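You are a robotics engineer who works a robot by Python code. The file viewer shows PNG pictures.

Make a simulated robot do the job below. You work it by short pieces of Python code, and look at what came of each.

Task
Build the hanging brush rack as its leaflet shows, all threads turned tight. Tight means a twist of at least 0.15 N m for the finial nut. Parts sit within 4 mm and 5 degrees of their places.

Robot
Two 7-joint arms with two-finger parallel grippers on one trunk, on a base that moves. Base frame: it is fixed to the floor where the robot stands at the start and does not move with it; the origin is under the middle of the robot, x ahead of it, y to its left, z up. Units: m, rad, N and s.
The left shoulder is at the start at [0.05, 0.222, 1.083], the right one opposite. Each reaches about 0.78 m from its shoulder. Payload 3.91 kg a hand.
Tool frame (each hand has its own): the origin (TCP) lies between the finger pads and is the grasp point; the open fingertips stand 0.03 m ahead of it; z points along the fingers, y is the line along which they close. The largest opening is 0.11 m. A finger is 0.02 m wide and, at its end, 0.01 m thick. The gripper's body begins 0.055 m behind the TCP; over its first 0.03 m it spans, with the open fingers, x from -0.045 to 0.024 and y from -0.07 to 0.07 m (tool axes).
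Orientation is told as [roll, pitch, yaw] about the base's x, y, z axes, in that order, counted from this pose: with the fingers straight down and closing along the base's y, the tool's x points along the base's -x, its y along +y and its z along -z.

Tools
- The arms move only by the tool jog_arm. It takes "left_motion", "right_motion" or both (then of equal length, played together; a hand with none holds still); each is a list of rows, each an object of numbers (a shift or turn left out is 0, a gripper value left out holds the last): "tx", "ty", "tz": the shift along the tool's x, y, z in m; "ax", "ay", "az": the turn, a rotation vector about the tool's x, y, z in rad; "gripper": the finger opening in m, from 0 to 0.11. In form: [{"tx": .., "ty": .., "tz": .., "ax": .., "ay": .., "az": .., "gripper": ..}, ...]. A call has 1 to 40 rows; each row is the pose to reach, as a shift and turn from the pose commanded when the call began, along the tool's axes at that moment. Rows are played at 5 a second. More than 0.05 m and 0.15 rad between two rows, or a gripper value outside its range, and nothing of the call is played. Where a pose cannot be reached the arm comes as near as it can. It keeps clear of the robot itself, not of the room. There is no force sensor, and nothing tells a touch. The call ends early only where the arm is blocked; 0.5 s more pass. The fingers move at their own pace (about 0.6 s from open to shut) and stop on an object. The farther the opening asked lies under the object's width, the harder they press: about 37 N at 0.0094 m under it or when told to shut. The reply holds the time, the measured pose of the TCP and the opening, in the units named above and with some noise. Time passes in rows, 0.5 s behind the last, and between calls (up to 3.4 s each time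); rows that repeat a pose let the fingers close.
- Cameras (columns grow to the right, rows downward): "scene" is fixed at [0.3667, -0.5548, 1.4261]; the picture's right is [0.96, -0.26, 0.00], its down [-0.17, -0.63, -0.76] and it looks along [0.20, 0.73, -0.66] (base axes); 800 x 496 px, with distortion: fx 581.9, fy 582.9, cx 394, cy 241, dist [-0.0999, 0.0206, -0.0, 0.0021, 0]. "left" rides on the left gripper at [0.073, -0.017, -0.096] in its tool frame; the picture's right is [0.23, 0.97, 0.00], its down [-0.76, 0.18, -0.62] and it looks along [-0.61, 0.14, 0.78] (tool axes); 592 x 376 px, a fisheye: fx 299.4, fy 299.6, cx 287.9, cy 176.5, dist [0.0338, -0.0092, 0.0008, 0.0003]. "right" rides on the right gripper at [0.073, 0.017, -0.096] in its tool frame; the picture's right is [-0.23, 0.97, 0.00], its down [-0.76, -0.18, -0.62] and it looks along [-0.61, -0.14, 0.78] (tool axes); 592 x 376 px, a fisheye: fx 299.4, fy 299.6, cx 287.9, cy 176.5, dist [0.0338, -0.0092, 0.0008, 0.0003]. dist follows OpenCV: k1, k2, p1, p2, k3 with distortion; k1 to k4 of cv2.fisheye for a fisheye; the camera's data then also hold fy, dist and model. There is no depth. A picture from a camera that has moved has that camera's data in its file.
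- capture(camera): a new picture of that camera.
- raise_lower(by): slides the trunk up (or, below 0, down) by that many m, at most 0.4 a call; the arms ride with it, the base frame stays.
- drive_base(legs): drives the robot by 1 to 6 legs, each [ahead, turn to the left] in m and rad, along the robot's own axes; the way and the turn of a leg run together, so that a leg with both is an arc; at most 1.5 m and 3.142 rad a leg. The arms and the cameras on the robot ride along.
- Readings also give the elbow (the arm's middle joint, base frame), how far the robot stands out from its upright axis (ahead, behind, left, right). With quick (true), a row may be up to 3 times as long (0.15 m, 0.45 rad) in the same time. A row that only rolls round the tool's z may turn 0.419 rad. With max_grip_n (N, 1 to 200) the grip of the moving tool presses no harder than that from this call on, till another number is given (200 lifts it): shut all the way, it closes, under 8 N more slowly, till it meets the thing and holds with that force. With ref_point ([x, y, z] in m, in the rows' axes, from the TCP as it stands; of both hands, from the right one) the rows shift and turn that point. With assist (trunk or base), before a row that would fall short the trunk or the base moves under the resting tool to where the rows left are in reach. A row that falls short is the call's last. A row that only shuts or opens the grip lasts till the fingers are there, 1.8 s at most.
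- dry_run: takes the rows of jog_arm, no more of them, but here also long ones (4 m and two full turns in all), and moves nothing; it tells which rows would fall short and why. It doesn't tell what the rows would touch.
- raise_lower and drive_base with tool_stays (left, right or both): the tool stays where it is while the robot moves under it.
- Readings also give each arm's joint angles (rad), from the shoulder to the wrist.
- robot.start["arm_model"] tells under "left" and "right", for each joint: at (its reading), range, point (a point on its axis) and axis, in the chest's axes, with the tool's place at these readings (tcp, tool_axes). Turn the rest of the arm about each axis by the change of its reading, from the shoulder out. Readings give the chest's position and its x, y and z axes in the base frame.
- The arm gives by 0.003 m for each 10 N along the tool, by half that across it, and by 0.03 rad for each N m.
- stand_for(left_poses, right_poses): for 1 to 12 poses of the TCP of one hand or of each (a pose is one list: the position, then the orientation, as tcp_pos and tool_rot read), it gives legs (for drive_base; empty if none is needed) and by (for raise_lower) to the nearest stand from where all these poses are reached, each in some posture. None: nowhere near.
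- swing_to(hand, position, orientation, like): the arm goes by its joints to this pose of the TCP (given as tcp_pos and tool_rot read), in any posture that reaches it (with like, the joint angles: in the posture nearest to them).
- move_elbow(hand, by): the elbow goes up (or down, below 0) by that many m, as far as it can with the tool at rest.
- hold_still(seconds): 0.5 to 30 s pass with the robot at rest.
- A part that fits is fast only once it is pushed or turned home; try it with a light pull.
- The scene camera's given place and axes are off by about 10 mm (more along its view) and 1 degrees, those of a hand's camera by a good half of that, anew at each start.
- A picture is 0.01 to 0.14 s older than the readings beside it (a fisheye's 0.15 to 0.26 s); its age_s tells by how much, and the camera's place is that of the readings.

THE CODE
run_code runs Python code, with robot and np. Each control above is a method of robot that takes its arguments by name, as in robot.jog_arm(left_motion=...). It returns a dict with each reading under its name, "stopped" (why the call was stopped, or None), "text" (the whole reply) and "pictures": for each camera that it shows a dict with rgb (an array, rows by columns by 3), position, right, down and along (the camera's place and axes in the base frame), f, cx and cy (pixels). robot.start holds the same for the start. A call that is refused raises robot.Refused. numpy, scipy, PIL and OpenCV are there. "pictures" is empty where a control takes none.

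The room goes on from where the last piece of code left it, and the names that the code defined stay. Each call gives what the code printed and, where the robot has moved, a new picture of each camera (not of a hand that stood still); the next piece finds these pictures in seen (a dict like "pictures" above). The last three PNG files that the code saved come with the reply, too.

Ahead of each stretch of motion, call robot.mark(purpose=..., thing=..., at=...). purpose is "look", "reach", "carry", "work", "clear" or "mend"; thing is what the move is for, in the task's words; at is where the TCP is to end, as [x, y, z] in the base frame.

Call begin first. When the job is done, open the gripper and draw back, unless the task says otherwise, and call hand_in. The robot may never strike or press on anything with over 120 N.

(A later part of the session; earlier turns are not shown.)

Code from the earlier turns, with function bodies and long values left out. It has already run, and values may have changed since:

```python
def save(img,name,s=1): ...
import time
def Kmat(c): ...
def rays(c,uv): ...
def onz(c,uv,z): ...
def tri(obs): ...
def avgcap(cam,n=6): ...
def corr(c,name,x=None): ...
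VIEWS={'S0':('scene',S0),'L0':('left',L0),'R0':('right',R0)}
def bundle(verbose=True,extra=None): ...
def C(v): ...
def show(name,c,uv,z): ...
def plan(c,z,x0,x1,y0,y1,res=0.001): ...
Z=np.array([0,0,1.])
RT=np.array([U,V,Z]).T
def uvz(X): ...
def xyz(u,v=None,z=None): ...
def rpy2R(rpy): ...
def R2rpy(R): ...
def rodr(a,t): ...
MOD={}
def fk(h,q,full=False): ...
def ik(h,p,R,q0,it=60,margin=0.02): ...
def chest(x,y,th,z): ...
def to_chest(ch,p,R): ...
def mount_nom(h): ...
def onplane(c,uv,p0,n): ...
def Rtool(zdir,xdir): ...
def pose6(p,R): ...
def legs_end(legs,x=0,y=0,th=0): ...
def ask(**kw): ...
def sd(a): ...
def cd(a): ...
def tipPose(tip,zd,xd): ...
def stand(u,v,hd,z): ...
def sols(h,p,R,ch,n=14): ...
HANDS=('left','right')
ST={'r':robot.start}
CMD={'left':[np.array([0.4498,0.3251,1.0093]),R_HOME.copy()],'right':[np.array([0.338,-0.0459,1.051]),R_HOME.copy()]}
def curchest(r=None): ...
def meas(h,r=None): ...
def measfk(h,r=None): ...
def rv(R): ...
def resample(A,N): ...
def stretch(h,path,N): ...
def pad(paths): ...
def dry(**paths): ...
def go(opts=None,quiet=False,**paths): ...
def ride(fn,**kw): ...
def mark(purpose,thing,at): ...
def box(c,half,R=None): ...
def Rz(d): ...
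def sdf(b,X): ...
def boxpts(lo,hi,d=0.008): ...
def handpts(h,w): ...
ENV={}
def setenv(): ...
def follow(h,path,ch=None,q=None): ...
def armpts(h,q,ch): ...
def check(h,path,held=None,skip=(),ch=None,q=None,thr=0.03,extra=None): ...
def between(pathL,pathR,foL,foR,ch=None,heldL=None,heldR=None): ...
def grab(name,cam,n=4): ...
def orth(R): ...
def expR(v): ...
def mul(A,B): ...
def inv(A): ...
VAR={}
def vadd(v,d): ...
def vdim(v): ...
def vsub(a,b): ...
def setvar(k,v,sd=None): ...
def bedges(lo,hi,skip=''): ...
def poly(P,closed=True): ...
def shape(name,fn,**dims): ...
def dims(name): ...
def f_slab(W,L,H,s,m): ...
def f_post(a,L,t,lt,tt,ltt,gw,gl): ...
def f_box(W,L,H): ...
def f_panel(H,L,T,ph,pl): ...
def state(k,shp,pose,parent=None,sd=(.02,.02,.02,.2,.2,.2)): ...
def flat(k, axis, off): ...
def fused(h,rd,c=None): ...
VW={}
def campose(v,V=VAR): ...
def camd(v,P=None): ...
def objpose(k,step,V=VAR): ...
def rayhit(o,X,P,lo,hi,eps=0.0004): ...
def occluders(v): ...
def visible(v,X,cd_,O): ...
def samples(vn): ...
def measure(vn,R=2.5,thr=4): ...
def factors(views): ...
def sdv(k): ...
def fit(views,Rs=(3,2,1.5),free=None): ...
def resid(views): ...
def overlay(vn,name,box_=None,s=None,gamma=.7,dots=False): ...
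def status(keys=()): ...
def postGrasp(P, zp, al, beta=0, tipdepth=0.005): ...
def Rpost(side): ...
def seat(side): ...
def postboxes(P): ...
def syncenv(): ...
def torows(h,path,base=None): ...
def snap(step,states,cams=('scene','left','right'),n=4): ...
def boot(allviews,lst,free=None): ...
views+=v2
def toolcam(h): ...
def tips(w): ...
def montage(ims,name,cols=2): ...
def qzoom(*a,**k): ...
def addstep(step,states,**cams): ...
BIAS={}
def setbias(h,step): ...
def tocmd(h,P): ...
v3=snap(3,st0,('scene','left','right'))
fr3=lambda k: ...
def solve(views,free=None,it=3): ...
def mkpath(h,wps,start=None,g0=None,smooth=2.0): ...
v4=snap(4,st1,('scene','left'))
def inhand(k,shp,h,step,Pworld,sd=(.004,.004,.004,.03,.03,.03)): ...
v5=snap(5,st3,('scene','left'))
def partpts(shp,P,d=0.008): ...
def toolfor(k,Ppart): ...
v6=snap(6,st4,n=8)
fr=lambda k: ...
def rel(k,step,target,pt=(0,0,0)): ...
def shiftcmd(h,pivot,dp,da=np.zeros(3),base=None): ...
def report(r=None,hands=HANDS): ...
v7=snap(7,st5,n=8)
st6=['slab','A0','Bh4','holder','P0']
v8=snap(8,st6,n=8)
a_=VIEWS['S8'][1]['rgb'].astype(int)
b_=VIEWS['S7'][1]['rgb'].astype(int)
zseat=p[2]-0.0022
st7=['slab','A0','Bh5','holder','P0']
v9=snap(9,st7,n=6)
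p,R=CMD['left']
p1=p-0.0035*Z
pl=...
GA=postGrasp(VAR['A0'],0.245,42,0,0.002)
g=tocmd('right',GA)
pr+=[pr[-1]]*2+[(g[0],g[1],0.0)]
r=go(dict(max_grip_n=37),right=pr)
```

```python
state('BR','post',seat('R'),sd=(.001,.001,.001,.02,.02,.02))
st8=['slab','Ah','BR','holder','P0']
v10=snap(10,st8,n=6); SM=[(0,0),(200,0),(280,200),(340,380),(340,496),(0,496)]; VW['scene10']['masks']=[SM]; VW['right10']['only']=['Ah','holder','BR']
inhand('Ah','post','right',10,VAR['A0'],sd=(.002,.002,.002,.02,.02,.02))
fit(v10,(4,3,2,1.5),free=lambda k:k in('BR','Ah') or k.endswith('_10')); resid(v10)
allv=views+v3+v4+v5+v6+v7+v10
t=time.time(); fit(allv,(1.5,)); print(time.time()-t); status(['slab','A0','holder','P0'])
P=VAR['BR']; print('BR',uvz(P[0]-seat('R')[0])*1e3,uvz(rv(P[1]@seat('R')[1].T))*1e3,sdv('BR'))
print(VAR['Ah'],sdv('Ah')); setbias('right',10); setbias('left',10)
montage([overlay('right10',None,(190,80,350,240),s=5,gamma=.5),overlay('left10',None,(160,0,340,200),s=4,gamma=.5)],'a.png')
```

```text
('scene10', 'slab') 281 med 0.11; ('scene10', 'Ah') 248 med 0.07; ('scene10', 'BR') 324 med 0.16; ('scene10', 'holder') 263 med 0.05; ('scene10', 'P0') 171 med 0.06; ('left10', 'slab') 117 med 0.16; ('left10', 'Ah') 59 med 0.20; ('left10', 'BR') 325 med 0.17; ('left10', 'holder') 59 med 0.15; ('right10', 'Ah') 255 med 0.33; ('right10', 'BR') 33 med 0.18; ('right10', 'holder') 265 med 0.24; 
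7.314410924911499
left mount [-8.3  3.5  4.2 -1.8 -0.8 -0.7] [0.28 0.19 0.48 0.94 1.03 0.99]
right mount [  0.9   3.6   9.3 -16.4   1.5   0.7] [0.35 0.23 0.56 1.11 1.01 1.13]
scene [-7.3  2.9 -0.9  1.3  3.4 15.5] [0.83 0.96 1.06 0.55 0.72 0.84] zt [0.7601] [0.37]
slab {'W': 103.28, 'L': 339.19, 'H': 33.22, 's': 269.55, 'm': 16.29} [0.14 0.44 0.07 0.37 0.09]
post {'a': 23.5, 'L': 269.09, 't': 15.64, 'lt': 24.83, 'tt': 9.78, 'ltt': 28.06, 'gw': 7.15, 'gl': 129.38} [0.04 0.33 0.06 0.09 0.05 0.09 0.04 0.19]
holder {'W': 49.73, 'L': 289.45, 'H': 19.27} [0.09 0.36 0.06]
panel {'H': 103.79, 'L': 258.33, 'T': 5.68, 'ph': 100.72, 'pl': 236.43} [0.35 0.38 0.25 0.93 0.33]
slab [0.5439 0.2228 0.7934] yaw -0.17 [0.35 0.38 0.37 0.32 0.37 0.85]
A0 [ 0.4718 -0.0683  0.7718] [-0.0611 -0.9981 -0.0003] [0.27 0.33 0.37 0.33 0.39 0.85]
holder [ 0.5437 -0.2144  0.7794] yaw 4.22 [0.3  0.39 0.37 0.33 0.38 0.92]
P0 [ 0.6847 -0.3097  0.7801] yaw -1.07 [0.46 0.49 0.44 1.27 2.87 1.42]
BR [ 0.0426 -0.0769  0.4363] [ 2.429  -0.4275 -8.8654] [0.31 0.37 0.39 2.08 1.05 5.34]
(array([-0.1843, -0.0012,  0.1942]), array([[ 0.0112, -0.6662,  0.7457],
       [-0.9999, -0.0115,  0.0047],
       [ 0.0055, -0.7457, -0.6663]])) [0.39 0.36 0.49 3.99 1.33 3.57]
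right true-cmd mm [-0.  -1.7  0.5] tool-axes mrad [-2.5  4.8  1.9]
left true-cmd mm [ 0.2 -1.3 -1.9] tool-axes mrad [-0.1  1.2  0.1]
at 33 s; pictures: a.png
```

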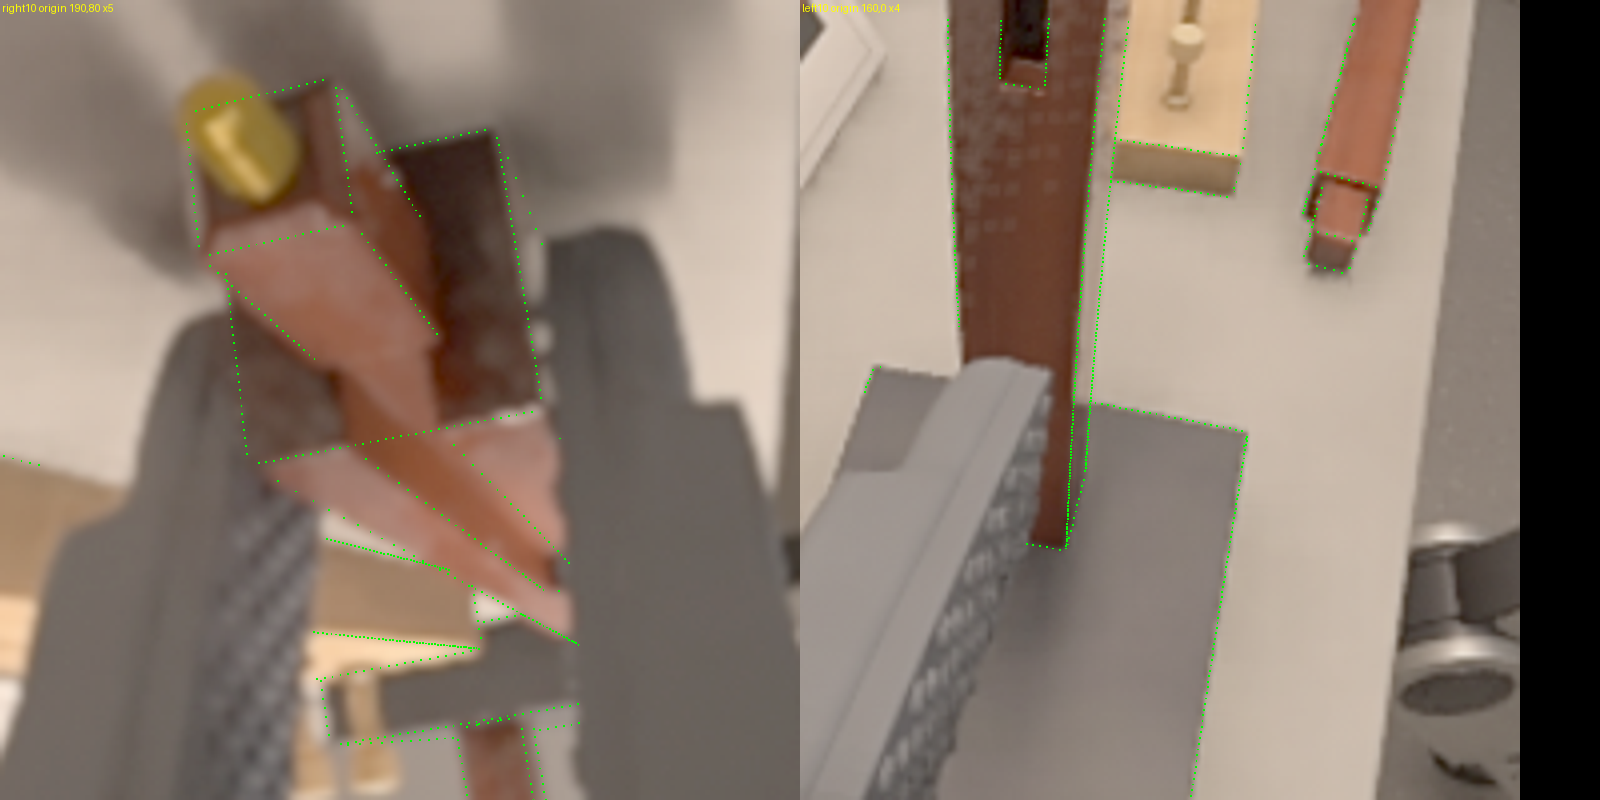

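```python
ENV.pop('postA',None); ENV['postR'],ENV['postRtop']=postboxes(VAR['BR'])
def trunkboxes(ch): return {'chest':box(ch[0]+ch[1]@np.array([-.03,0,.08]),(.13,.16,.28),ch[1]),'waist':box(ch[0]+ch[1]@np.array([-.03,0,-.4]),(.17,.15,.2),ch[1])}
def observer(h,target,az,el,D,phi=38,side=1):
    """camera looks at target along azimuth az (deg from +U), el below level; target phi deg off the tool axis. side=1: camera under the hand's axis"""
    los=xyz(np.array([cd(el)*cd(az),cd(el)*sd(az),-sd(el)])); lat=np.cross(Z,los); lat/=np.linalg.norm(lat)
    z=expR(lat*np.radians(phi*side))@los; x=-(los-z*(los@z)); x/=np.linalg.norm(x); R=np.array([x,np.cross(z,x),z]).T
    return target-D*los-R@VAR['m_'+h][0],R
DZ=0.13; ch=curchest(); ch=(ch[0]+DZ*Z,ch[1]); S={h:(CMD[h][0]+DZ*Z,CMD[h][1]) for h in HANDS}
def planA(S,ch,show=True):
    SL=seat('L'); hov=(SL[0]+Z*(0.025+0.008),SL[1]); T1=tocmd('right',toolfor('Ah',hov)); p0,R0_=S['right']
    d=rv(T1[1]@R0_.T); 
    if d[2]<0: d=d*(1-2*np.pi/np.linalg.norm(d))
    W=[dict(p=xyz(0.53,-0.29,1.04),R=expR(.3*d)@R0_),dict(p=xyz(0.56,-0.2,1.09),R=expR(.6*d)@R0_),dict(p=xyz(0.50,-0.08,1.11),R=expR(.85*d)@R0_),dict(p=xyz(0.475,0.07,1.115),R=T1[1]),
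       dict(p=xyz(0.50,0.2,1.115)),dict(p=T1[0]+0.022*Z+xyz(0,-.008,0)),dict(p=T1[0],v=0.01)]
    pr=mkpath('right',W,start=S['right'])
    ob=observer('left',SL[0]+0.008*Z,-24,38,0.225,38)
    pl=mkpath('left',[dict(p=(S['left'][0]+ob[0])/2+xyz(-.02,.03,.04),R=expR(.6*rv(ob[1]@S['left'][1].T))@S['left'][1],g=0.11,n=12),dict(p=ob[0],R=ob[1],n=10)],start=S['left'])
    held=partpts('post',VAR['Ah'])
    fr=check('right',pr,held=held,ch=ch,thr=.06); fl=check('left',pl,ch=ch,thr=.06); between(pl,pr,fl,fr,ch,heldR=held)
    print({n:round(float(min(sdf(b,p+held@R.T).min() for p,R,g in pr)),3) for n,b in trunkboxes(ch).items()}, uvz(T1[0]),uvz(ob[0]),uvz(ob[1].T))
    print(np.array([q for q,e in fr])[::4].round(2))
    return pl,pr
pl,pr=planA(S,ch)
```

```text
right 36 rows; near: {'held-slab': (7.5, 35), 'held-postR': (40.9, 24), 'finger-postR': (49.4, 25), 'finger-postRtop': (41.9, 26), 'held-postRtop': (46.4, 24), 'body-postRtop': (17.8, 27), 'body-postR': (55.8, 27), 'held-table': (40.8, 35)}
   ik err max 0.0000 q end [ 1.56 -0.22 -1.51  1.12 -1.54  0.79 -0.09] elbow [ 0.511 -0.09   1.206]
left 24 rows; near: {'finger-slab': (57.8, 23)}
   ik err max 0.0000 q end [ 0.73  1.39 -1.18  1.92  1.29 -0.97 -0.05] elbow [0.168 0.508 1.158]
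between arms min 0.044 at row 35
{'chest': 0.109, 'waist': 0.047} [0.5445 0.3373 1.0927] [0.4655 0.4082 0.8669] [[-0.8864  0.3947 -0.2419]
 [ 0.4067  0.9135 -0.    ]
 [ 0.221  -0.0984 -0.9703]]
[[ 1.22  1.91 -1.84  2.04 -0.84  0.88  1.37]
 [ 1.33  1.89 -1.68  2.08 -0.87  1.    1.13]
 [ 1.44  1.79 -1.56  2.06 -0.87  1.1   0.83]
 [ 1.5   1.67 -1.53  2.1  -0.89  1.06  0.51]
 [ 1.54  1.54 -1.48  2.17 -0.95  1.    0.21]
 [ 1.56  1.38 -1.45  2.35 -1.12  0.88  0.06]
 [ 1.63  0.84 -1.49  2.33 -1.56  0.8   0.24]
 [ 1.65  0.28 -1.53  1.88 -1.69  0.79  0.28]
 [ 1.6  -0.18 -1.5   1.18 -1.53  0.81 -0.06]]
at 33 s; pictures: none, as the robot has not moved
```

```python
mark('carry','post',toolfor('Ah',seat('L'))[0])
r=ride(robot.raise_lower,by=0.13)
```

```text
t 34.9 stopped None base [0.1525, 0.0471, 0.536] chest [0.1511, 0.0418, 1.2072]
left uvz [0.4938 0.1973 1.0853] meas-cmd mm [-0.2 -0.6 -1.1] mrad [-0.2  1.2  0.3] | fk-cmd [-0.1 -1.4 -2.2] [-0.3  0.1  0. ] w 0.0595
   q [1.028, 1.152, -1.03, 1.944, 2.358, -1.162, 1.948] elbow [0.24  0.496 1.146]
right uvz [ 0.4546 -0.3342  0.9221] meas-cmd mm [ 0.2 -1.7 -1.2] mrad [-5.3  2.8  1.6] | fk-cmd [-0.5 -1.9 -1.6] [-3.8  1.8  1.3] w 0.0238
   q [1.239, 1.915, -1.871, 2.032, -0.846, 0.885, 1.391] elbow [ 0.216 -0.518  1.228]
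   chest lean (x up, y up) mrad -0.2 0.0
at 35 s; pictures: scene, right, left
```

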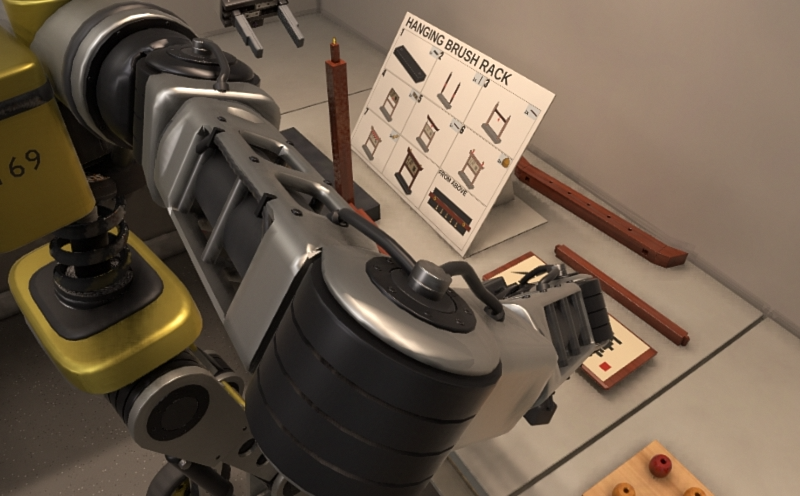

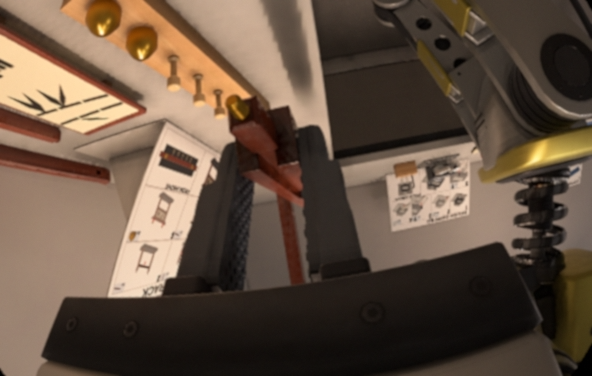

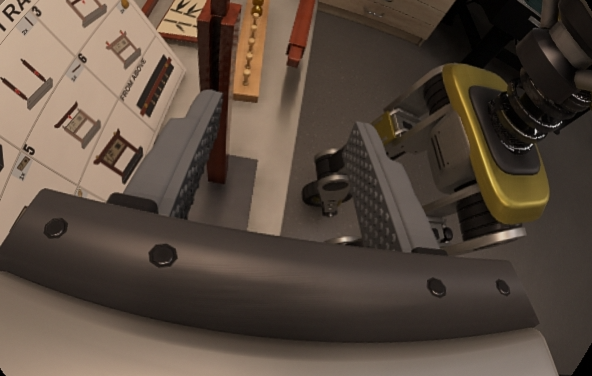

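```python
BIAS['right']=(xyz(0.0005,-0.0008,-0.001),expR(np.array([-.003,.001,0])))
def planA(S,ch):
    SL=seat('L'); hov=(SL[0]+Z*(0.025+0.009),SL[1]); T1=tocmd('right',toolfor('Ah',hov)); p0,R0_=S['right']
    d=rv(T1[1]@R0_.T)
    if d[2]<0: d=d*(1-2*np.pi/np.linalg.norm(d))
    W=[dict(p=xyz(0.53,-0.29,1.04),R=expR(.3*d)@R0_),dict(p=xyz(0.56,-0.2,1.10),R=expR(.6*d)@R0_),dict(p=xyz(0.50,-0.08,1.13),R=expR(.85*d)@R0_),dict(p=xyz(0.475,0.07,1.14),R=T1[1]),
       dict(p=xyz(0.505,0.21,1.138)),dict(p=T1[0]+0.022*Z+xyz(0,-.012,0)),dict(p=T1[0],v=0.01)]
    pr=mkpath('right',W,start=S['right'])
    ob=observer('left',SL[0]+0.008*Z,-24,38,0.23,38)
    pl=mkpath('left',[dict(p=(S['left'][0]+ob[0])/2+xyz(-.02,.03,.04),R=expR(.6*rv(ob[1]@S['left'][1].T))@S['left'][1],g=0.11,n=12),dict(p=ob[0],R=ob[1],n=10)],start=S['left'])
    held=partpts('post',VAR['Ah'])
    fr=check('right',pr,held=held,ch=ch,thr=.06); fl=check('left',pl,ch=ch,thr=.06); between(pl,pr,fl,fr,ch,heldR=held)
    return pl,pr
pl,pr=planA(CMD,curchest())
d_=dry(left=pl,right=pr)
if 'every row is in reach' in d_['text']:
    mark('carry','post',toolfor('Ah',seat('L'))[0]); r=go(left=pl,right=pr)
```

```text
right 37 rows; near: {'held-postR': (40.5, 26), 'held-postRtop': (47.7, 26), 'finger-postRtop': (51.5, 26), 'held-slab': (10.1, 36), 'body-postRtop': (41.1, 28), 'held-table': (43.4, 36)}
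   ik err max 0.0000 q end [ 1.58 -0.21 -1.53  1.13 -1.52  0.77 -0.08] elbow [ 0.512 -0.092  1.211]
left 24 rows; near: {}
   ik err max 0.0000 q end [ 0.75  1.41 -1.2   1.93  1.3  -0.96 -0.05] elbow [0.165 0.509 1.163]
between arms min 0.047 at row 36
dry 37 rows: every row is in reach
t 42.6 stopped None base [0.1524, 0.0471, 0.536] chest [0.1518, 0.0417, 1.2026]
left uvz [0.4624 0.4094 0.8688] meas-cmd mm [ 0.5 -0.5 -1.2] mrad [ 1.5 -1.4 -2.6] | fk-cmd [ 1.  -2.3 -2. ] [ 1.3  0.6 -4.3] w 0.1102
   q [0.792, 1.41, -1.243, 1.941, 1.299, -0.962, -0.042] elbow [0.165 0.508 1.161]
right uvz [0.5428 0.3336 1.0948] meas-cmd mm [-1.3 -2.8 -0.4] mrad [3.6 3.1 0.8] | fk-cmd [ 0.5 -2.9 -2.5] [3.3 4.5 0.9] w 0.0238
   q [1.6, -0.202, -1.55, 1.148, -1.489, 0.754, -0.08] elbow [ 0.51  -0.092  1.212]
   chest lean (x up, y up) mrad -0.1 -0.1
at 43 s; pictures: scene, right, left
```

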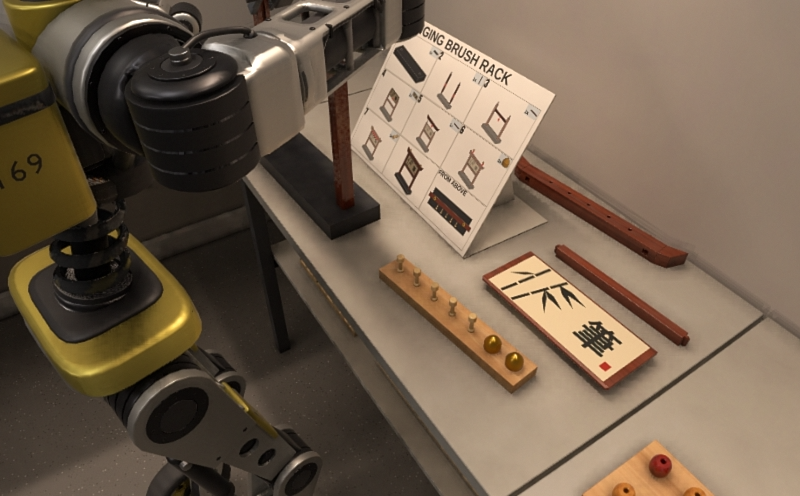

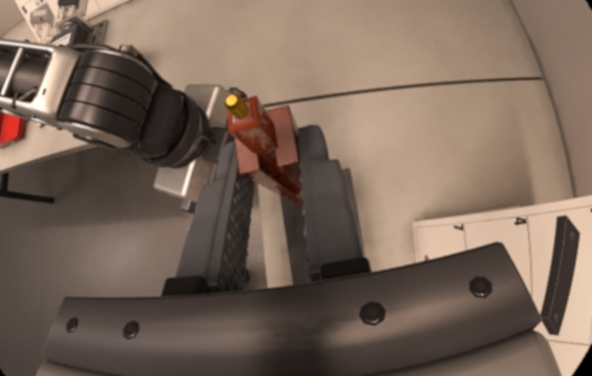

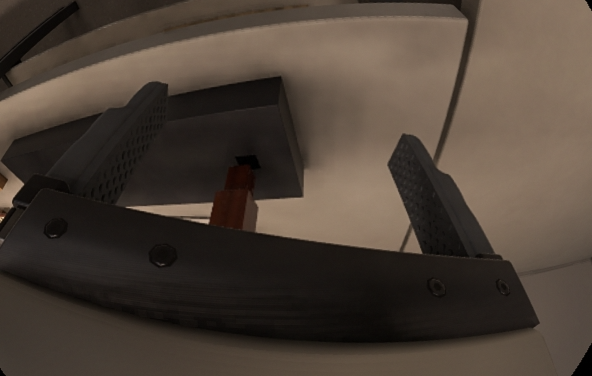

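```python
state('Ah2','post',VAR['Ah'],parent='right',sd=(.0015,.001,.0015,.005,.015,.005))
st9=['slab','Ah2','BR','holder','P0']
v11=snap(11,st9,n=8); VW['scene11']['masks']=[[(0,0),(430,0),(425,30),(385,55),(300,110),(305,130),(245,190),(200,496),(0,496)]]
fr=lambda k:k=='Ah2' or k.endswith('_11')
montage([overlay('left11',None,(190,130,310,240),s=7,gamma=.45),overlay('right11',None,(200,80,380,300),s=4,gamma=.6)],'a.png')
fit(v11,(5,3,2,1.5),free=fr); resid(v11)
e,a=rel('Ah2',11,seat('L'),(0,0,-0.025)); setbias('right',11); setbias('left',11); print(vsub(VAR['Ah2'],VAR['Ah'])*1e3)
montage([overlay('left11',None,(190,130,310,240),s=7,gamma=.45),overlay('right11',None,(200,80,380,300),s=4,gamma=.6)],'b.png')
```

```text
('scene11', 'slab') 206 med 0.08; ('scene11', 'BR') 178 med 0.16; ('scene11', 'holder') 398 med 0.08; ('scene11', 'P0') 229 med 0.06; ('left11', 'slab') 394 med 0.13; ('left11', 'Ah2') 127 med 0.20; ('right11', 'slab') 53 med 0.11; ('right11', 'Ah2') 283 med 0.29; 
Ah2 (0, 0, -0.025) offset mm [-2.21 -2.31 10.57] sd [0.46 0.26 0.41] turn mrad [1.5 3.9 3.6]
right true-cmd mm [-0.4 -3.3  0.2] tool-axes mrad [3.5 2.1 2.4]
left true-cmd mm [ 1.5 -1.5 -1.5] tool-axes mrad [1.2 0.9 2.9]
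[ 0.1325  0.5238 -0.3213 -1.2437  0.4529 -1.8814]
at 43 s; pictures: a.png, b.png
```

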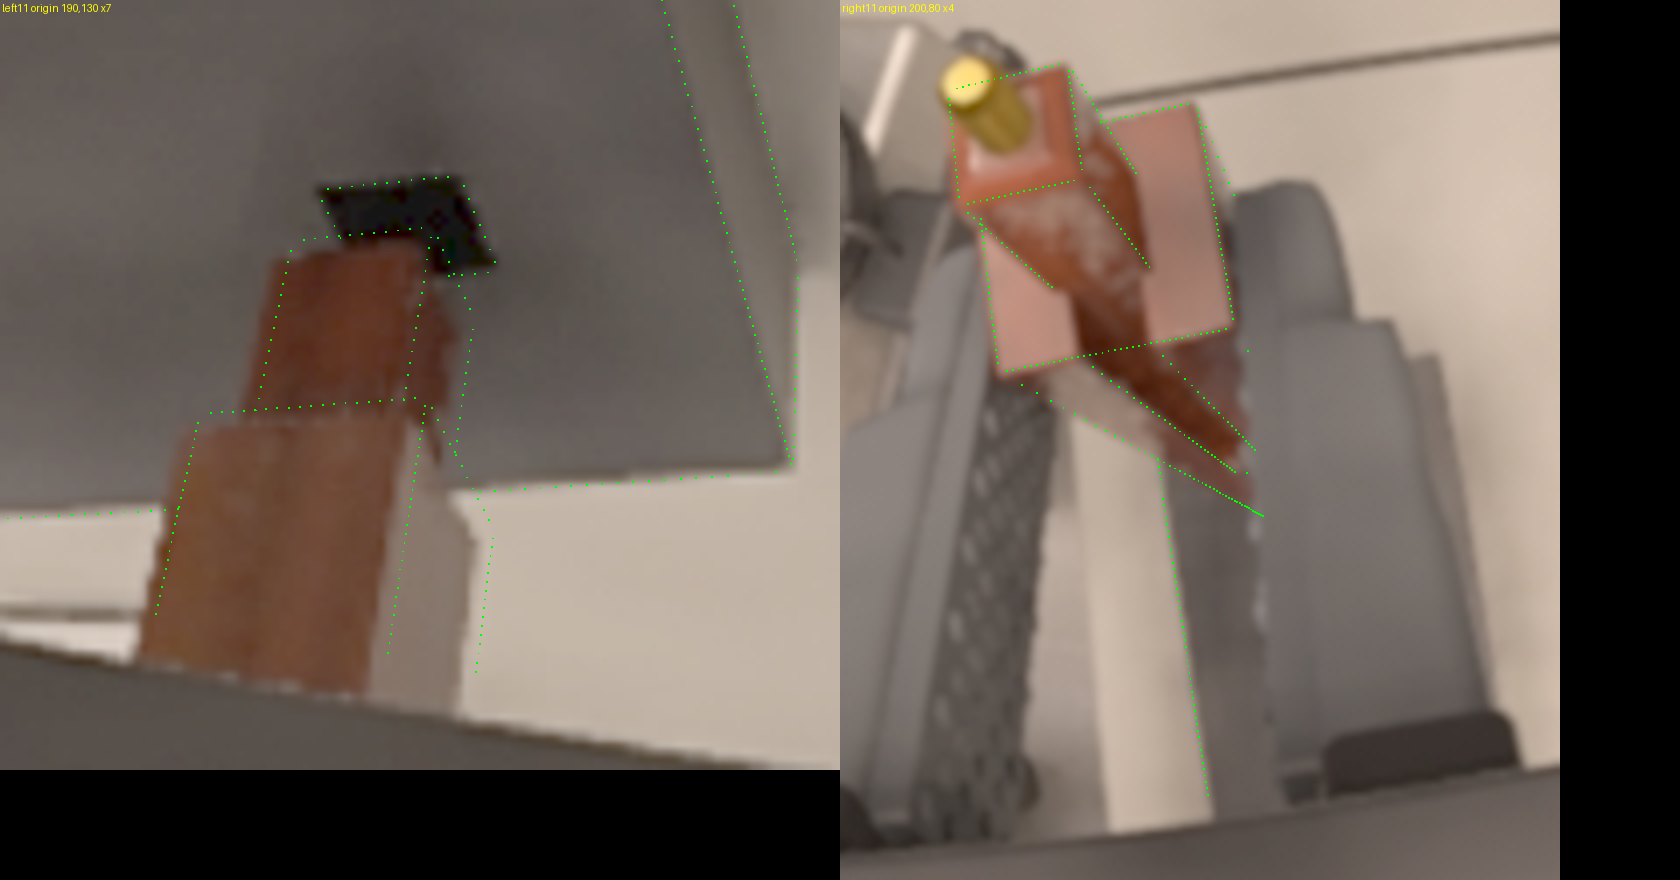

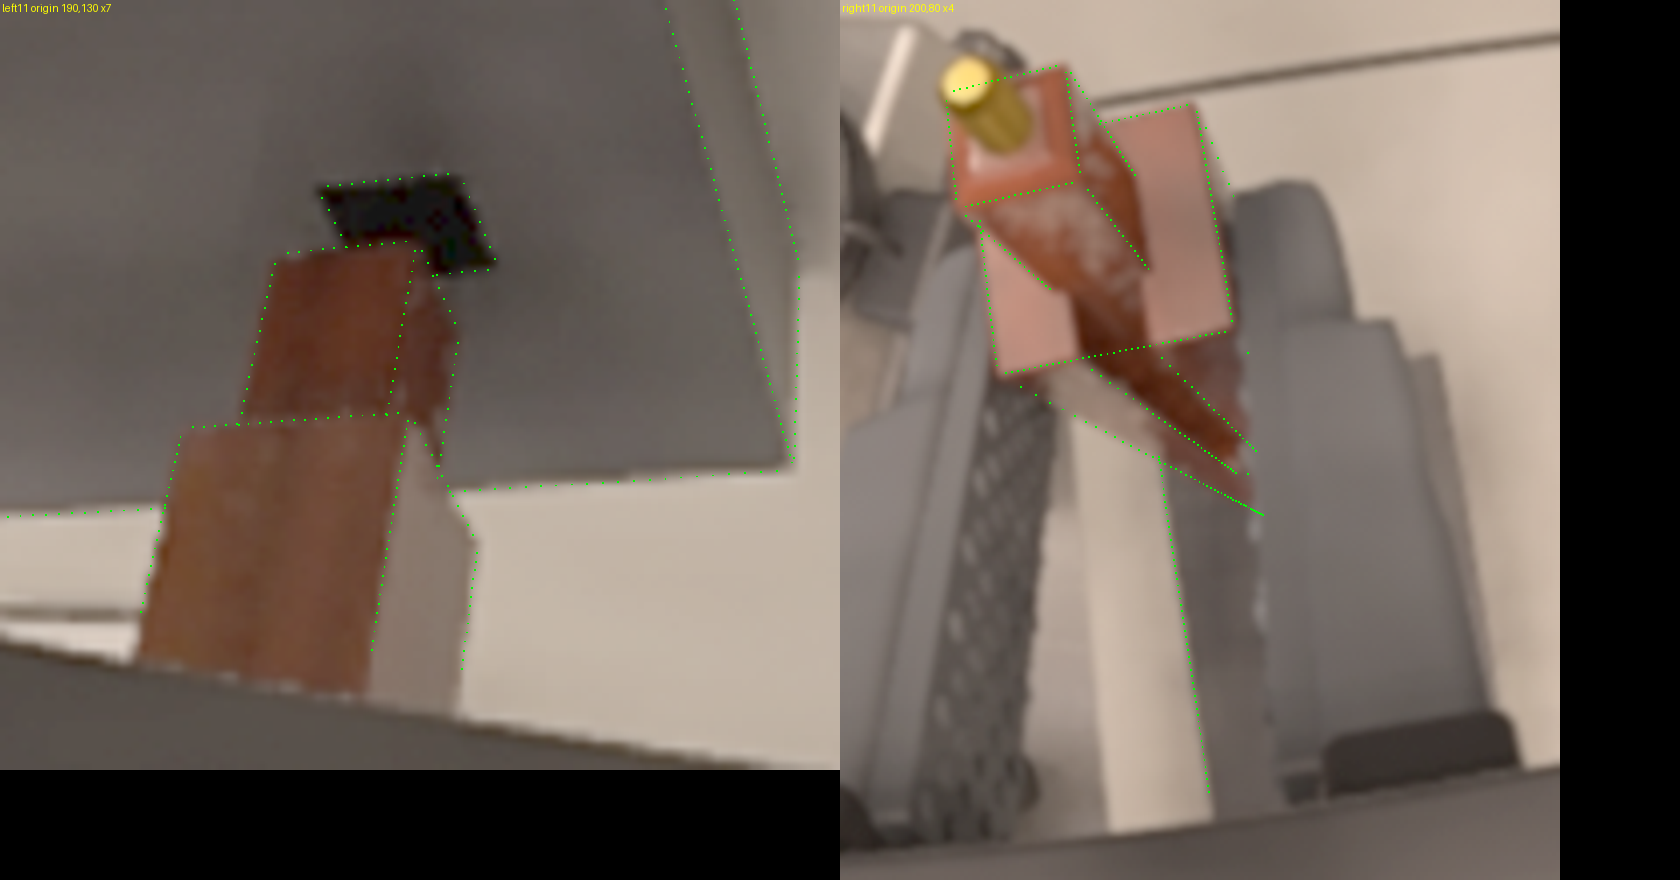

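```python
P=objpose('Ah2',11); tipw=P[0]-0.025*P[1][:,2]
al=shiftcmd('right',tipw,-e*[1,1,0],-a)
pr=mkpath('right',[dict(p=al[0]-0.005*Z,R=al[1],n=2),dict(p=al[0]-(e[2]+0.005)*Z,v=0.004)],smooth=1)
check('right',pr,thr=.06)
mark('carry','post',toolfor('Ah2',seat('L'))[0])
r=go(right=pr)
v12=snap(12,st9,('left','right'),n=4)
fit(v12,(3,2,1.5),free=lambda k:k.endswith('_12')); resid(v12)
e,a=rel('Ah2',12,seat('L'),(0,0,-0.025)); setbias('right',12)
overlay('left12','a.png',(190,120,310,240),s=6,gamma=.45)
```

```text
right 6 rows; near: {'arm-postRtop': (54.6, 5)}
   ik err max 0.0000 q end [ 1.58 -0.23 -1.57  1.12 -1.51  0.74 -0.08] elbow [ 0.511 -0.089  1.205]
t 44.1 stopped None base [0.1524, 0.0471, 0.536] chest [0.1517, 0.0417, 1.2026]
right uvz [0.5442 0.3377 1.0796] meas-cmd mm [-0.8 -1.4 -0.1] mrad [0.1 5.6 7.9] | fk-cmd [ 0.1 -2.1 -1.8] [0.1 5.2 5.7] w 0.0238
   q [1.574, -0.218, -1.567, 1.124, -1.499, 0.738, -0.096] elbow [ 0.513 -0.09   1.203]
   chest lean (x up, y up) mrad 0.0 -0.1
('left12', 'slab') 382 med 0.13; ('left12', 'Ah2') 144 med 0.17; ('right12', 'slab') 54 med 0.08; ('right12', 'Ah2') 285 med 0.30; 
Ah2 (0, 0, -0.025) offset mm [-0.09 -0.09 -4.73] sd [0.18 0.18 0.38] turn mrad [-4.   1.1  5. ]
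right true-cmd mm [-0.1 -2.2  0.6] tool-axes mrad [ 8.1 -1.9 -0.1]
at 44 s; pictures: scene, right, a.png
```

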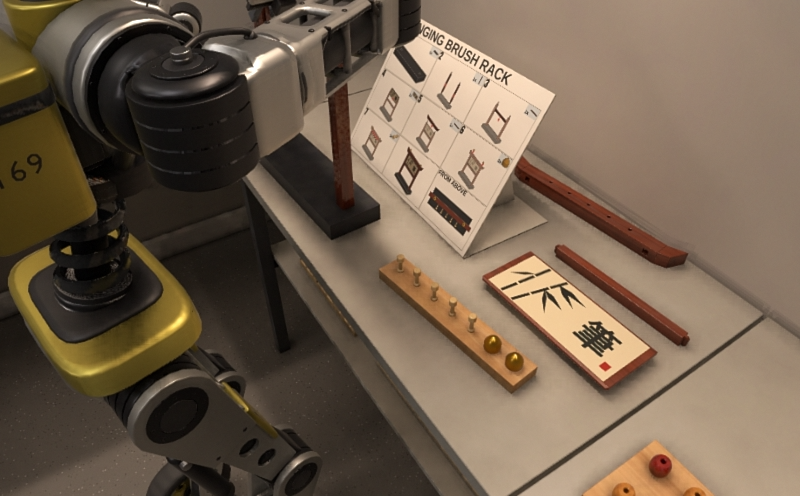

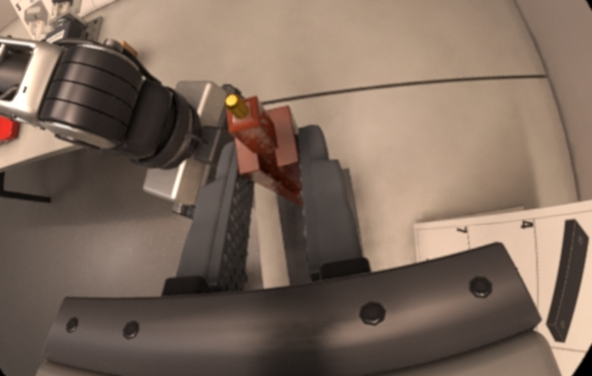

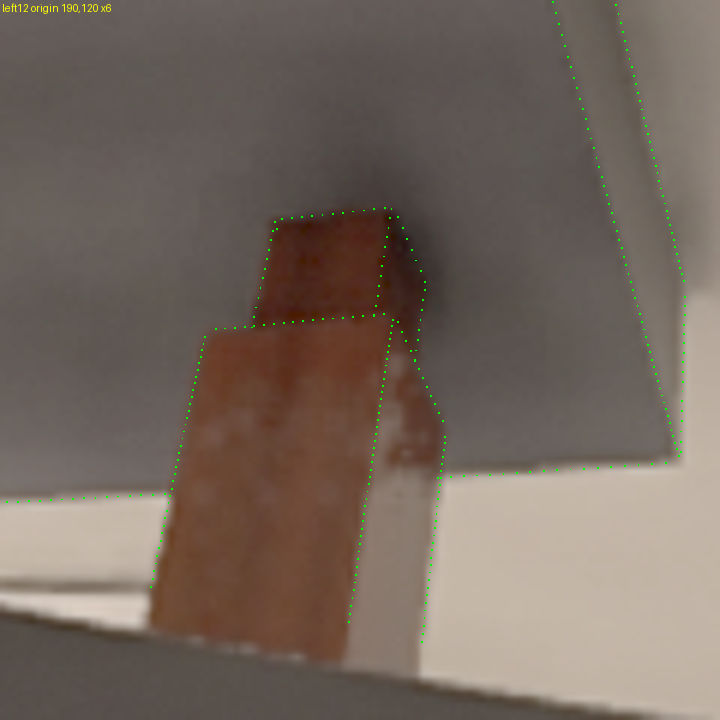

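```python
p,R=CMD['right']
pr=mkpath('right',[dict(p=p+xyz(0,-0.0007,-0.018),v=0.006),dict(p=p+xyz(0,-0.0007,-0.0232),v=0.003)],smooth=1)
mark('work','post',toolfor('Ah2',seat('L'))[0])
r=go(right=pr)
state('Ah3','post',VAR['Ah2'],parent='right',sd=(.001,.001,.001,.005,.015,.005)); st10=['slab','Ah3','BR','holder','P0']
v13=snap(13,st10,('left','right'),n=4)
fit(v13,(3,2,1.5),free=lambda k:k=='Ah3' or k.endswith('_13')); resid(v13)
e,a=rel('Ah3',13,seat('L')); setbias('right',13)
overlay('left13','a.png',(190,120,310,240),s=6,gamma=.45)
```

```text
t 45.4 stopped None base [0.1524, 0.047, 0.536] chest [0.1515, 0.0402, 1.2037]
right uvz [0.5451 0.3364 1.0616] meas-cmd mm [ 0.  -2.1  5.1] mrad [3.1 3.6 4.7] | fk-cmd [-0.  -2.8  4.3] [5.3 5.8 5.1] w 0.0238
   q [1.539, -0.216, -1.59, 1.124, -1.518, 0.705, -0.101] elbow [ 0.515 -0.093  1.193]
   chest lean (x up, y up) mrad 0.6 0.5
('left13', 'slab') 371 med 0.12; ('left13', 'Ah3') 158 med 0.20; ('right13', 'slab') 55 med 0.06; ('right13', 'Ah3') 281 med 0.34; 
Ah3 (0, 0, 0) offset mm [-0.1   0.1   0.86] sd [0.42 0.23 0.53] turn mrad [0.4 0.9 5.6]
right true-cmd mm [-0.2 -2.6  4.2] tool-axes mrad [ 6.9  1.9 -0.2]
at 45 s; pictures: scene, right, a.png
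```

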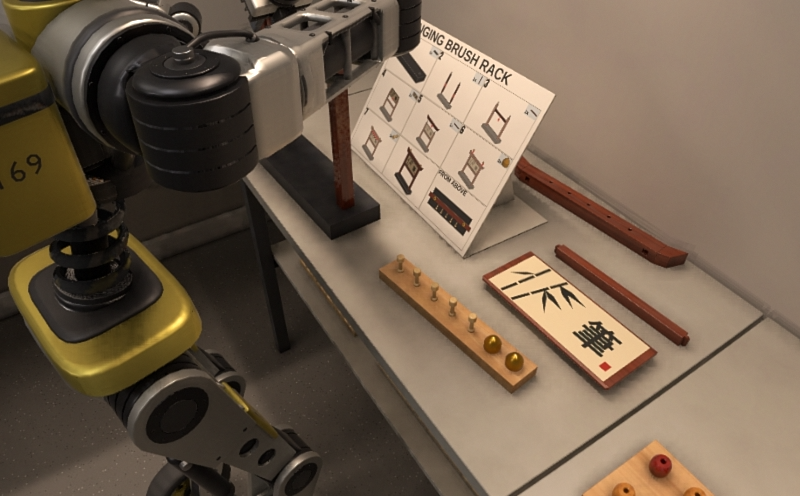

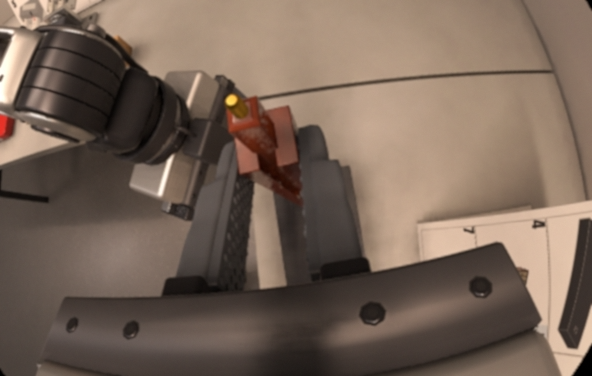

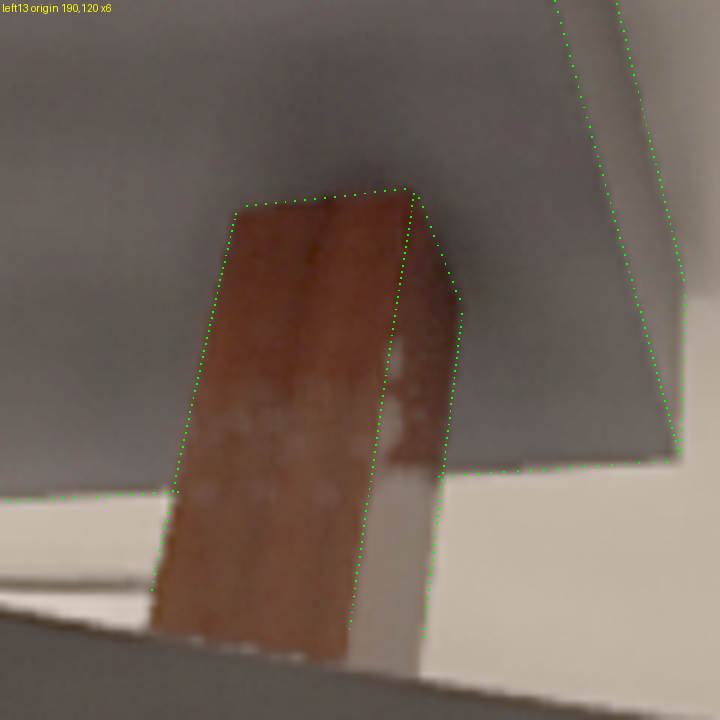

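```python
state('AL','post',seat('L'),sd=(.001,.001,.001,.02,.02,.02)); ENV['postL'],ENV['postLtop']=postboxes(VAR['AL'])
sc=camd('scene11'); ZT=float(VAR['zt'][0])
for z in(0.014,0.016,0.018): print(z,uvz(onz(sc,[(563,244.3),(687,332.5),(680.5,337.5),(556,249.5)],ZT+z)).round(4).tolist())
print(uvz(onz(sc,[(555,255.5),(678,345)],ZT)))
print('beam',uvz(onz(sc,[(550.7,181.5),(588,204),(629.7,229),(656.5,252),(666.3,245.3),(687.5,253)],ZT+.024)).round(4).tolist(),uvz(onz(sc,[(520,181),(653,262.3),(666,267.3),(683.3,262.8)],ZT)).round(4).tolist())
cb=uvz(curchest()[0]); print(cb)
QF={'pick':[1.2,1.1,-1.5,.9,2.1,-1.4,-1.8],'ins':[1.3,0.1,-1.5,2.0,0,-1.6,0]}
for hd,cz in((14,1.05),(18,1.05),(22,1.05),(22,1.08),(30,1.05),(34,1.05)):
    ch=stand(cb[0],cb[1],hd,cz); print(hd,cz)
    for b in(20,):
        for k,(tip,zd,q0) in dict(rail=((0.792,-0.323,ZT+.006),(0,sd(b),-cd(b)),'pick'),panel=((0.685,-0.31,ZT+.01),(0,sd(b),-cd(b)),'pick'),beam=((0.912,-0.158,ZT+.007),(0.1,sd(b),-cd(b)),'pick'),
                               hi=((0.546,0.223,1.17),(cd(b),sd(b),0),'ins'),mid=((0.546,0.223,1.08),(cd(b),sd(b),0),'ins'),lo=((0.546,0.223,0.94),(cd(b),sd(b),0),'ins')).items():
            p,R=tipPose(tip,zd,(0,-1,0)); q,e=ik('right',*to_chest(ch,p,R),QF[q0],margin=0.0); w=to_chest(ch,p-0.19*R[:,2],R)[0]
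            print('   ',k,w.round(2),q.round(2),round(e,3))
```

```text
0.014 [[0.8019, -0.1984, 0.7741], [0.8065, -0.4423, 0.7741], [0.7903, -0.4422, 0.7741], [0.7822, -0.2008, 0.7741]]
0.016 [[0.7999, -0.1998, 0.7761], [0.8045, -0.4429, 0.7761], [0.7883, -0.4428, 0.7761], [0.7802, -0.2021, 0.7761]]
0.018 [[0.7979, -0.2012, 0.7781], [0.8024, -0.4436, 0.7781], [0.7863, -0.4435, 0.7781], [0.7783, -0.2035, 0.7781]]
[[ 0.7831 -0.201   0.7601]
 [ 0.7887 -0.4443  0.7601]]
beam [[0.9097, -0.0653, 0.7841], [0.9138, -0.1546, 0.7841], [0.9188, -0.2453, 0.7841], [0.9071, -0.3102, 0.7841], [0.9356, -0.3096, 0.7841], [0.9489, -0.3428, 0.7841]] [[0.8889, -0.0073, 0.7601], [0.9084, -0.3105, 0.7601], [0.9164, -0.3313, 0.7601], [0.9509, -0.3421, 0.7601]]
[ 0.156  -0.0153  1.2037]
14 1.05
    rail [ 0.52 -0.53 -0.08] [ 1.39  0.88 -1.52  0.64  1.93 -1.43 -1.62] 0.0
    panel [ 0.42 -0.49 -0.07] [ 1.34  1.32 -1.53  1.46  1.87 -1.27 -1.27] 0.0
    beam [ 0.66 -0.39 -0.08] [ 1.42  0.48 -1.56  0.43  1.93 -1.26 -1.46] 0.052
    hi [0.22 0.11 0.12] [ 1.71 -0.22 -1.25  1.81  0.11 -1.95 -0.26] 0.0
    mid [0.22 0.11 0.03] [ 1.54 -0.19 -1.45  1.88 -0.05 -1.97 -0.14] 0.0
    lo [ 0.22  0.11 -0.11] [ 1.26 -0.17 -1.75  1.82 -0.31 -1.92  0.04] 0.0
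18 1.05
    rail [ 0.49 -0.56 -0.08] [ 1.37  1.03 -1.52  0.77  1.94 -1.41 -1.58] 0.0
    panel [ 0.39 -0.52 -0.07] [ 1.31  1.44 -1.52  1.51  1.89 -1.25 -1.28] 0.0
    beam [ 0.63 -0.43 -0.08] [ 1.42  0.56 -1.56  0.43  1.94 -1.27 -1.48] 0.038
    hi [0.22 0.1  0.12] [ 1.71 -0.16 -1.26  1.85  0.11 -2.01 -0.26] 0.0
    mid [0.22 0.1  0.03] [ 1.41 -0.16 -1.37  1.93 -0.21 -2.01 -0.29] 0.0
    lo [ 0.22  0.1  -0.11] [ 1.26 -0.11 -1.74  1.86 -0.31 -1.97  0.04] 0.0
22 1.05
    rail [ 0.45 -0.59 -0.08] [ 1.35  1.17 -1.52  0.87  1.96 -1.38 -1.56] 0.0
    panel [ 0.35 -0.54 -0.07] [ 1.27  1.56 -1.51  1.56  1.92 -1.22 -1.29] 0.0
    beam [ 0.6  -0.48 -0.08] [ 1.42  0.45 -1.53  0.03  1.96 -1.36 -1.68] 0.03
    hi [0.23 0.08 0.12] [ 2.   -0.03 -1.46  1.9   0.45 -1.98  0.05] 0.0
    mid [0.23 0.08 0.03] [ 1.22 -0.15 -1.26  1.98 -0.43 -2.   -0.51] 0.0
    lo [ 0.23  0.08 -0.11] [ 1.21 -0.04 -1.7   1.91 -0.39 -2.01 -0.02] 0.0
22 1.08
    rail [ 0.45 -0.59 -0.11] [ 1.28  1.14 -1.52  0.82  1.99 -1.33 -1.6 ] 0.0
    panel [ 0.35 -0.54 -0.1 ] [ 1.21  1.53 -1.54  1.52  1.93 -1.14 -1.33] 0.0
    beam [ 0.6  -0.48 -0.11] [ 1.37  0.48 -1.6   0.11  2.06 -1.28 -1.67] 0.035
    hi [0.23 0.08 0.09] [ 2.   -0.04 -1.55  1.93  0.47 -1.98  0.16] 0.0
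    mid [0.23 0.08 0.  ] [ 1.14 -0.12 -1.31  1.98 -0.5  -1.97 -0.49] 0.0
    lo [ 0.23  0.08 -0.14] [ 1.21 -0.05 -1.79  1.86 -0.37 -2.    0.09] 0.0
30 1.05
    rail [ 0.36 -0.65 -0.08] [ 1.27  1.42 -1.49  1.    2.01 -1.34 -1.56] 0.0
    panel [ 0.27 -0.58 -0.07] [ 1.19  1.79 -1.52  1.62  2.   -1.15 -1.36] 0.0
    beam [ 0.53 -0.56 -0.08] [ 1.4   0.67 -1.5   0.14  1.94 -1.35 -1.67] 0.0
    hi [0.24 0.05 0.12] [ 2.16  0.09 -1.59  1.99  0.65 -2.    0.22] 0.0
    mid [0.24 0.05 0.03] [ 1.01 -0.12 -1.1   2.07 -0.7  -1.97 -0.77] 0.0
    lo [ 0.24  0.05 -0.11] [ 0.91  0.08 -1.47  2.   -0.72 -1.95 -0.31] 0.0
34 1.05
    rail [ 0.31 -0.67 -0.08] [ 1.21  1.54 -1.49  1.04  2.06 -1.31 -1.58] 0.0
    panel [ 0.23 -0.6  -0.07] [ 1.15  1.9  -1.55  1.64  2.06 -1.1  -1.41] 0.0
    beam [ 0.49 -0.59 -0.08] [ 1.38  0.94 -1.51  0.51  1.94 -1.28 -1.51] 0.0
    hi [0.24 0.03 0.12] [ 2.28  0.14 -1.69  2.04  0.77 -1.98  0.32] 0.0
    mid [0.24 0.03 0.03] [ 0.92 -0.12 -1.04  2.12 -0.81 -1.95 -0.87] 0.0
    lo [ 0.24  0.03 -0.11] [ 0.91  0.14 -1.46  2.05 -0.74 -2.01 -0.32] 0.0
at 45 s; pictures: none, as the robot has not moved
```

```python
def qmargin(h,q): return float(np.min(np.minimum(q-MOD[h]['rng'][:,0],MOD[h]['rng'][:,1]-q)))
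b=35
for hd,cz in((22,1.03),(26,1.03),(26,1.06),(40,1.03)):
    ch=stand(cb[0],cb[1],hd,cz); print(hd,cz)
    for k,(tip,zd,q0) in dict(rail=((0.792,-0.323,ZT+.007),(0,sd(b),-cd(b)),'pick'),panel=((0.685,-0.31,ZT+.01),(0,sd(b),-cd(b)),'pick'),beam=((0.912,-0.158,ZT+.008),(0.1,sd(b),-cd(b)),'pick'),
                           hi=((0.546,0.223,1.17),(cd(b),sd(b),0),'ins'),mid=((0.546,0.223,1.08),(cd(b),sd(b),0),'ins'),lo=((0.546,0.223,0.94),(cd(b),sd(b),0),'ins')).items():
        p,R=tipPose(tip,zd,(0,-1,0)); q,e=ik('right',*to_chest(ch,p,R),QF[q0],margin=0.0); w=to_chest(ch,p-0.19*R[:,2],R)[0]
        print('   ',k,w.round(2),q.round(2),round(e,3))
ch=stand(cb[0],cb[1],24,1.04); ql=np.array(ST['r']['left_joint angles'])
vol={'beamvol':box(xyz(.544,.223,1.1),(.015,.19,.06),RT),'panelvol':box(xyz(.544,.223,1.15),(.005,.13,.08),RT),'postL':ENV['postL']}
RH=np.vstack([(lambda P:P[0]+np.vstack(list(handpts('right',w).values()))@P[1].T)(tipPose((0.546,0.223,z),(cd(b),sd(b),0),(0,-1,0))) for z,w in((1.17,.104),(1.11,.104),(1.06,.03),(1.0,.104))])
from scipy.spatial import cKDTree
tRH=cKDTree(RH); res=[]
for az in(-30,-45,-60,-75):
  for el in(15,30,45):
    for D in(.22,.26):
      for side in(1,-1):
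        for phi in(15,35):
            ob=observer('left',xyz(.544,.30,1.07),az,el,D,phi,side); X=ob[0]+np.vstack(list(handpts('left',0.11).values()))@ob[1].T
            cl=min(min(sdf(bx,X).min() for bx in vol.values()),tRH.query(X)[0].min())
            if cl<0.035: continue
            best=None
            for q0 in(ql,[1.8,1.0,-1.6,1.6,1.6,-1.5,2.3],[1.8,1,-1.6,1.6,2.3,-1.2,2.3]):
                q,e=ik('left',*to_chest(ch,*ob),q0,margin=0.15)
                if e<1e-3 and(best is None or np.abs(q-ql).max()<np.abs(best-ql).max()): best=q
            if best is not None: res.append((az,el,D,side,phi,round(float(cl),3),uvz(ob[0]).round(2).tolist(),best.round(1).tolist()))
for x in res: print(x)
```

```text
22 1.03
    rail [ 0.43 -0.64 -0.08] [ 1.29  1.13 -1.43  0.63  2.2  -1.51 -1.77] 0.0
    panel [ 0.33 -0.59 -0.08] [ 1.18  1.59 -1.45  1.42  2.26 -1.23 -1.56] 0.0
    beam [ 0.58 -0.52 -0.08] [ 1.4   0.56 -1.42  0.1   2.14 -1.4  -1.79] 0.035
    hi [0.24 0.03 0.14] [ 1.7   0.07 -1.15  2.04  0.24 -1.81 -0.32] 0.0
    mid [0.24 0.03 0.05] [ 1.55  0.11 -1.37  2.15  0.05 -1.81 -0.18] 0.0
    lo [ 0.24  0.03 -0.09] [ 1.31  0.14 -1.71  2.11 -0.31 -1.76  0.02] 0.0
26 1.03
    rail [ 0.38 -0.67 -0.08] [ 1.24  1.27 -1.41  0.72  2.24 -1.49 -1.76] 0.0
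    panel [ 0.29 -0.61 -0.08] [ 1.14  1.71 -1.47  1.46  2.32 -1.2  -1.61] 0.0
    beam [ 0.54 -0.56 -0.08] [ 1.39  0.64 -1.39  0.08  2.11 -1.42 -1.81] 0.025
    hi [0.24 0.01 0.14] [ 1.7   0.13 -1.15  2.09  0.24 -1.87 -0.32] 0.0
    mid [0.24 0.01 0.05] [ 1.55  0.17 -1.37  2.2   0.05 -1.87 -0.18] 0.0
    lo [ 0.24  0.01 -0.09] [ 1.31  0.2  -1.72  2.16 -0.31 -1.82  0.02] 0.0
26 1.06
    rail [ 0.38 -0.67 -0.11] [ 1.17  1.23 -1.42  0.65  2.28 -1.45 -1.83] 0.0
    panel [ 0.29 -0.61 -0.11] [ 1.06  1.67 -1.5   1.42  2.37 -1.13 -1.68] 0.0
    beam [ 0.54 -0.56 -0.11] [ 1.33  0.64 -1.4   0.1   2.17 -1.37 -1.83] 0.029
    hi [0.24 0.01 0.11] [ 1.65  0.14 -1.22  2.14  0.18 -1.87 -0.28] 0.0
    mid [0.24 0.01 0.02] [ 1.5   0.18 -1.44  2.21 -0.03 -1.87 -0.14] 0.0
    lo [ 0.24  0.01 -0.12] [ 1.26  0.2  -1.78  2.12 -0.39 -1.8   0.06] 0.0
40 1.03
    rail [ 0.21 -0.74 -0.08] [ 1.04  1.66 -1.53  0.86  2.55 -1.39 -1.9 ] 0.0
    panel [ 0.13 -0.66 -0.08] [ 1.08  2.06 -1.67  1.5   2.55 -1.13 -1.84] 0.0
    beam [ 0.39 -0.68 -0.08] [ 1.25  1.19 -1.39  0.56  2.23 -1.31 -1.69] 0.0
    hi [ 0.23 -0.05  0.14] [ 1.91  0.41 -1.29  2.25  0.46 -2.   -0.12] 0.0
    mid [ 0.23 -0.05  0.05] [ 1.93  0.41 -1.65  2.37  0.37 -2.    0.21] 0.0
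    lo [ 0.23 -0.05 -0.09] [ 1.24  0.42 -1.68  2.33 -0.4  -2.01 -0.04] 0.0
(-30, 15, 0.22, -1, 15, 0.039, [0.43, 0.35, 1.06], [2.4, 1.7, -2.3, 2.3, 2.7, -0.4, 2.0])
(-30, 15, 0.26, 1, 15, 0.041, [0.43, 0.38, 1.15], [1.4, 1.3, -0.6, 1.9, 2.0, -1.3, -0.2])
(-30, 15, 0.26, 1, 35, 0.048, [0.43, 0.38, 1.11], [1.5, 1.1, -0.6, 1.9, 1.9, -1.7, -0.1])
(-30, 15, 0.26, -1, 15, 0.072, [0.4, 0.37, 1.07], [2.2, 1.8, -2.0, 2.3, 2.7, -0.5, 2.1])
(-30, 15, 0.26, -1, 35, 0.056, [0.41, 0.36, 1.11], [-0.1, 1.1, 0.4, 2.3, 2.7, -0.4, 2.0])
(-30, 30, 0.22, -1, 15, 0.035, [0.43, 0.35, 1.09], [1.2, 1.6, -0.8, 2.2, 2.3, -0.6, 2.7])
(-30, 30, 0.26, 1, 35, 0.038, [0.44, 0.38, 1.14], [2.0, 1.0, -1.1, 1.6, 2.0, -1.9, -0.1])
(-30, 30, 0.26, -1, 15, 0.065, [0.4, 0.36, 1.11], [1.4, 1.7, -1.0, 2.2, 2.4, -0.7, 2.6])
(-30, 30, 0.26, -1, 35, 0.044, [0.43, 0.35, 1.14], [2.4, 1.7, -2.0, 2.2, 2.7, -0.4, 2.3])
(-45, 15, 0.26, -1, 15, 0.043, [0.42, 0.4, 1.07], [0.2, 1.3, 0.2, 1.9, 2.7, -1.0, 2.0])
(-45, 30, 0.26, -1, 15, 0.037, [0.43, 0.4, 1.11], [1.8, 1.5, -1.4, 1.8, 2.7, -1.0, 2.2])
at 45 s; pictures: none, as the robot has not moved
```

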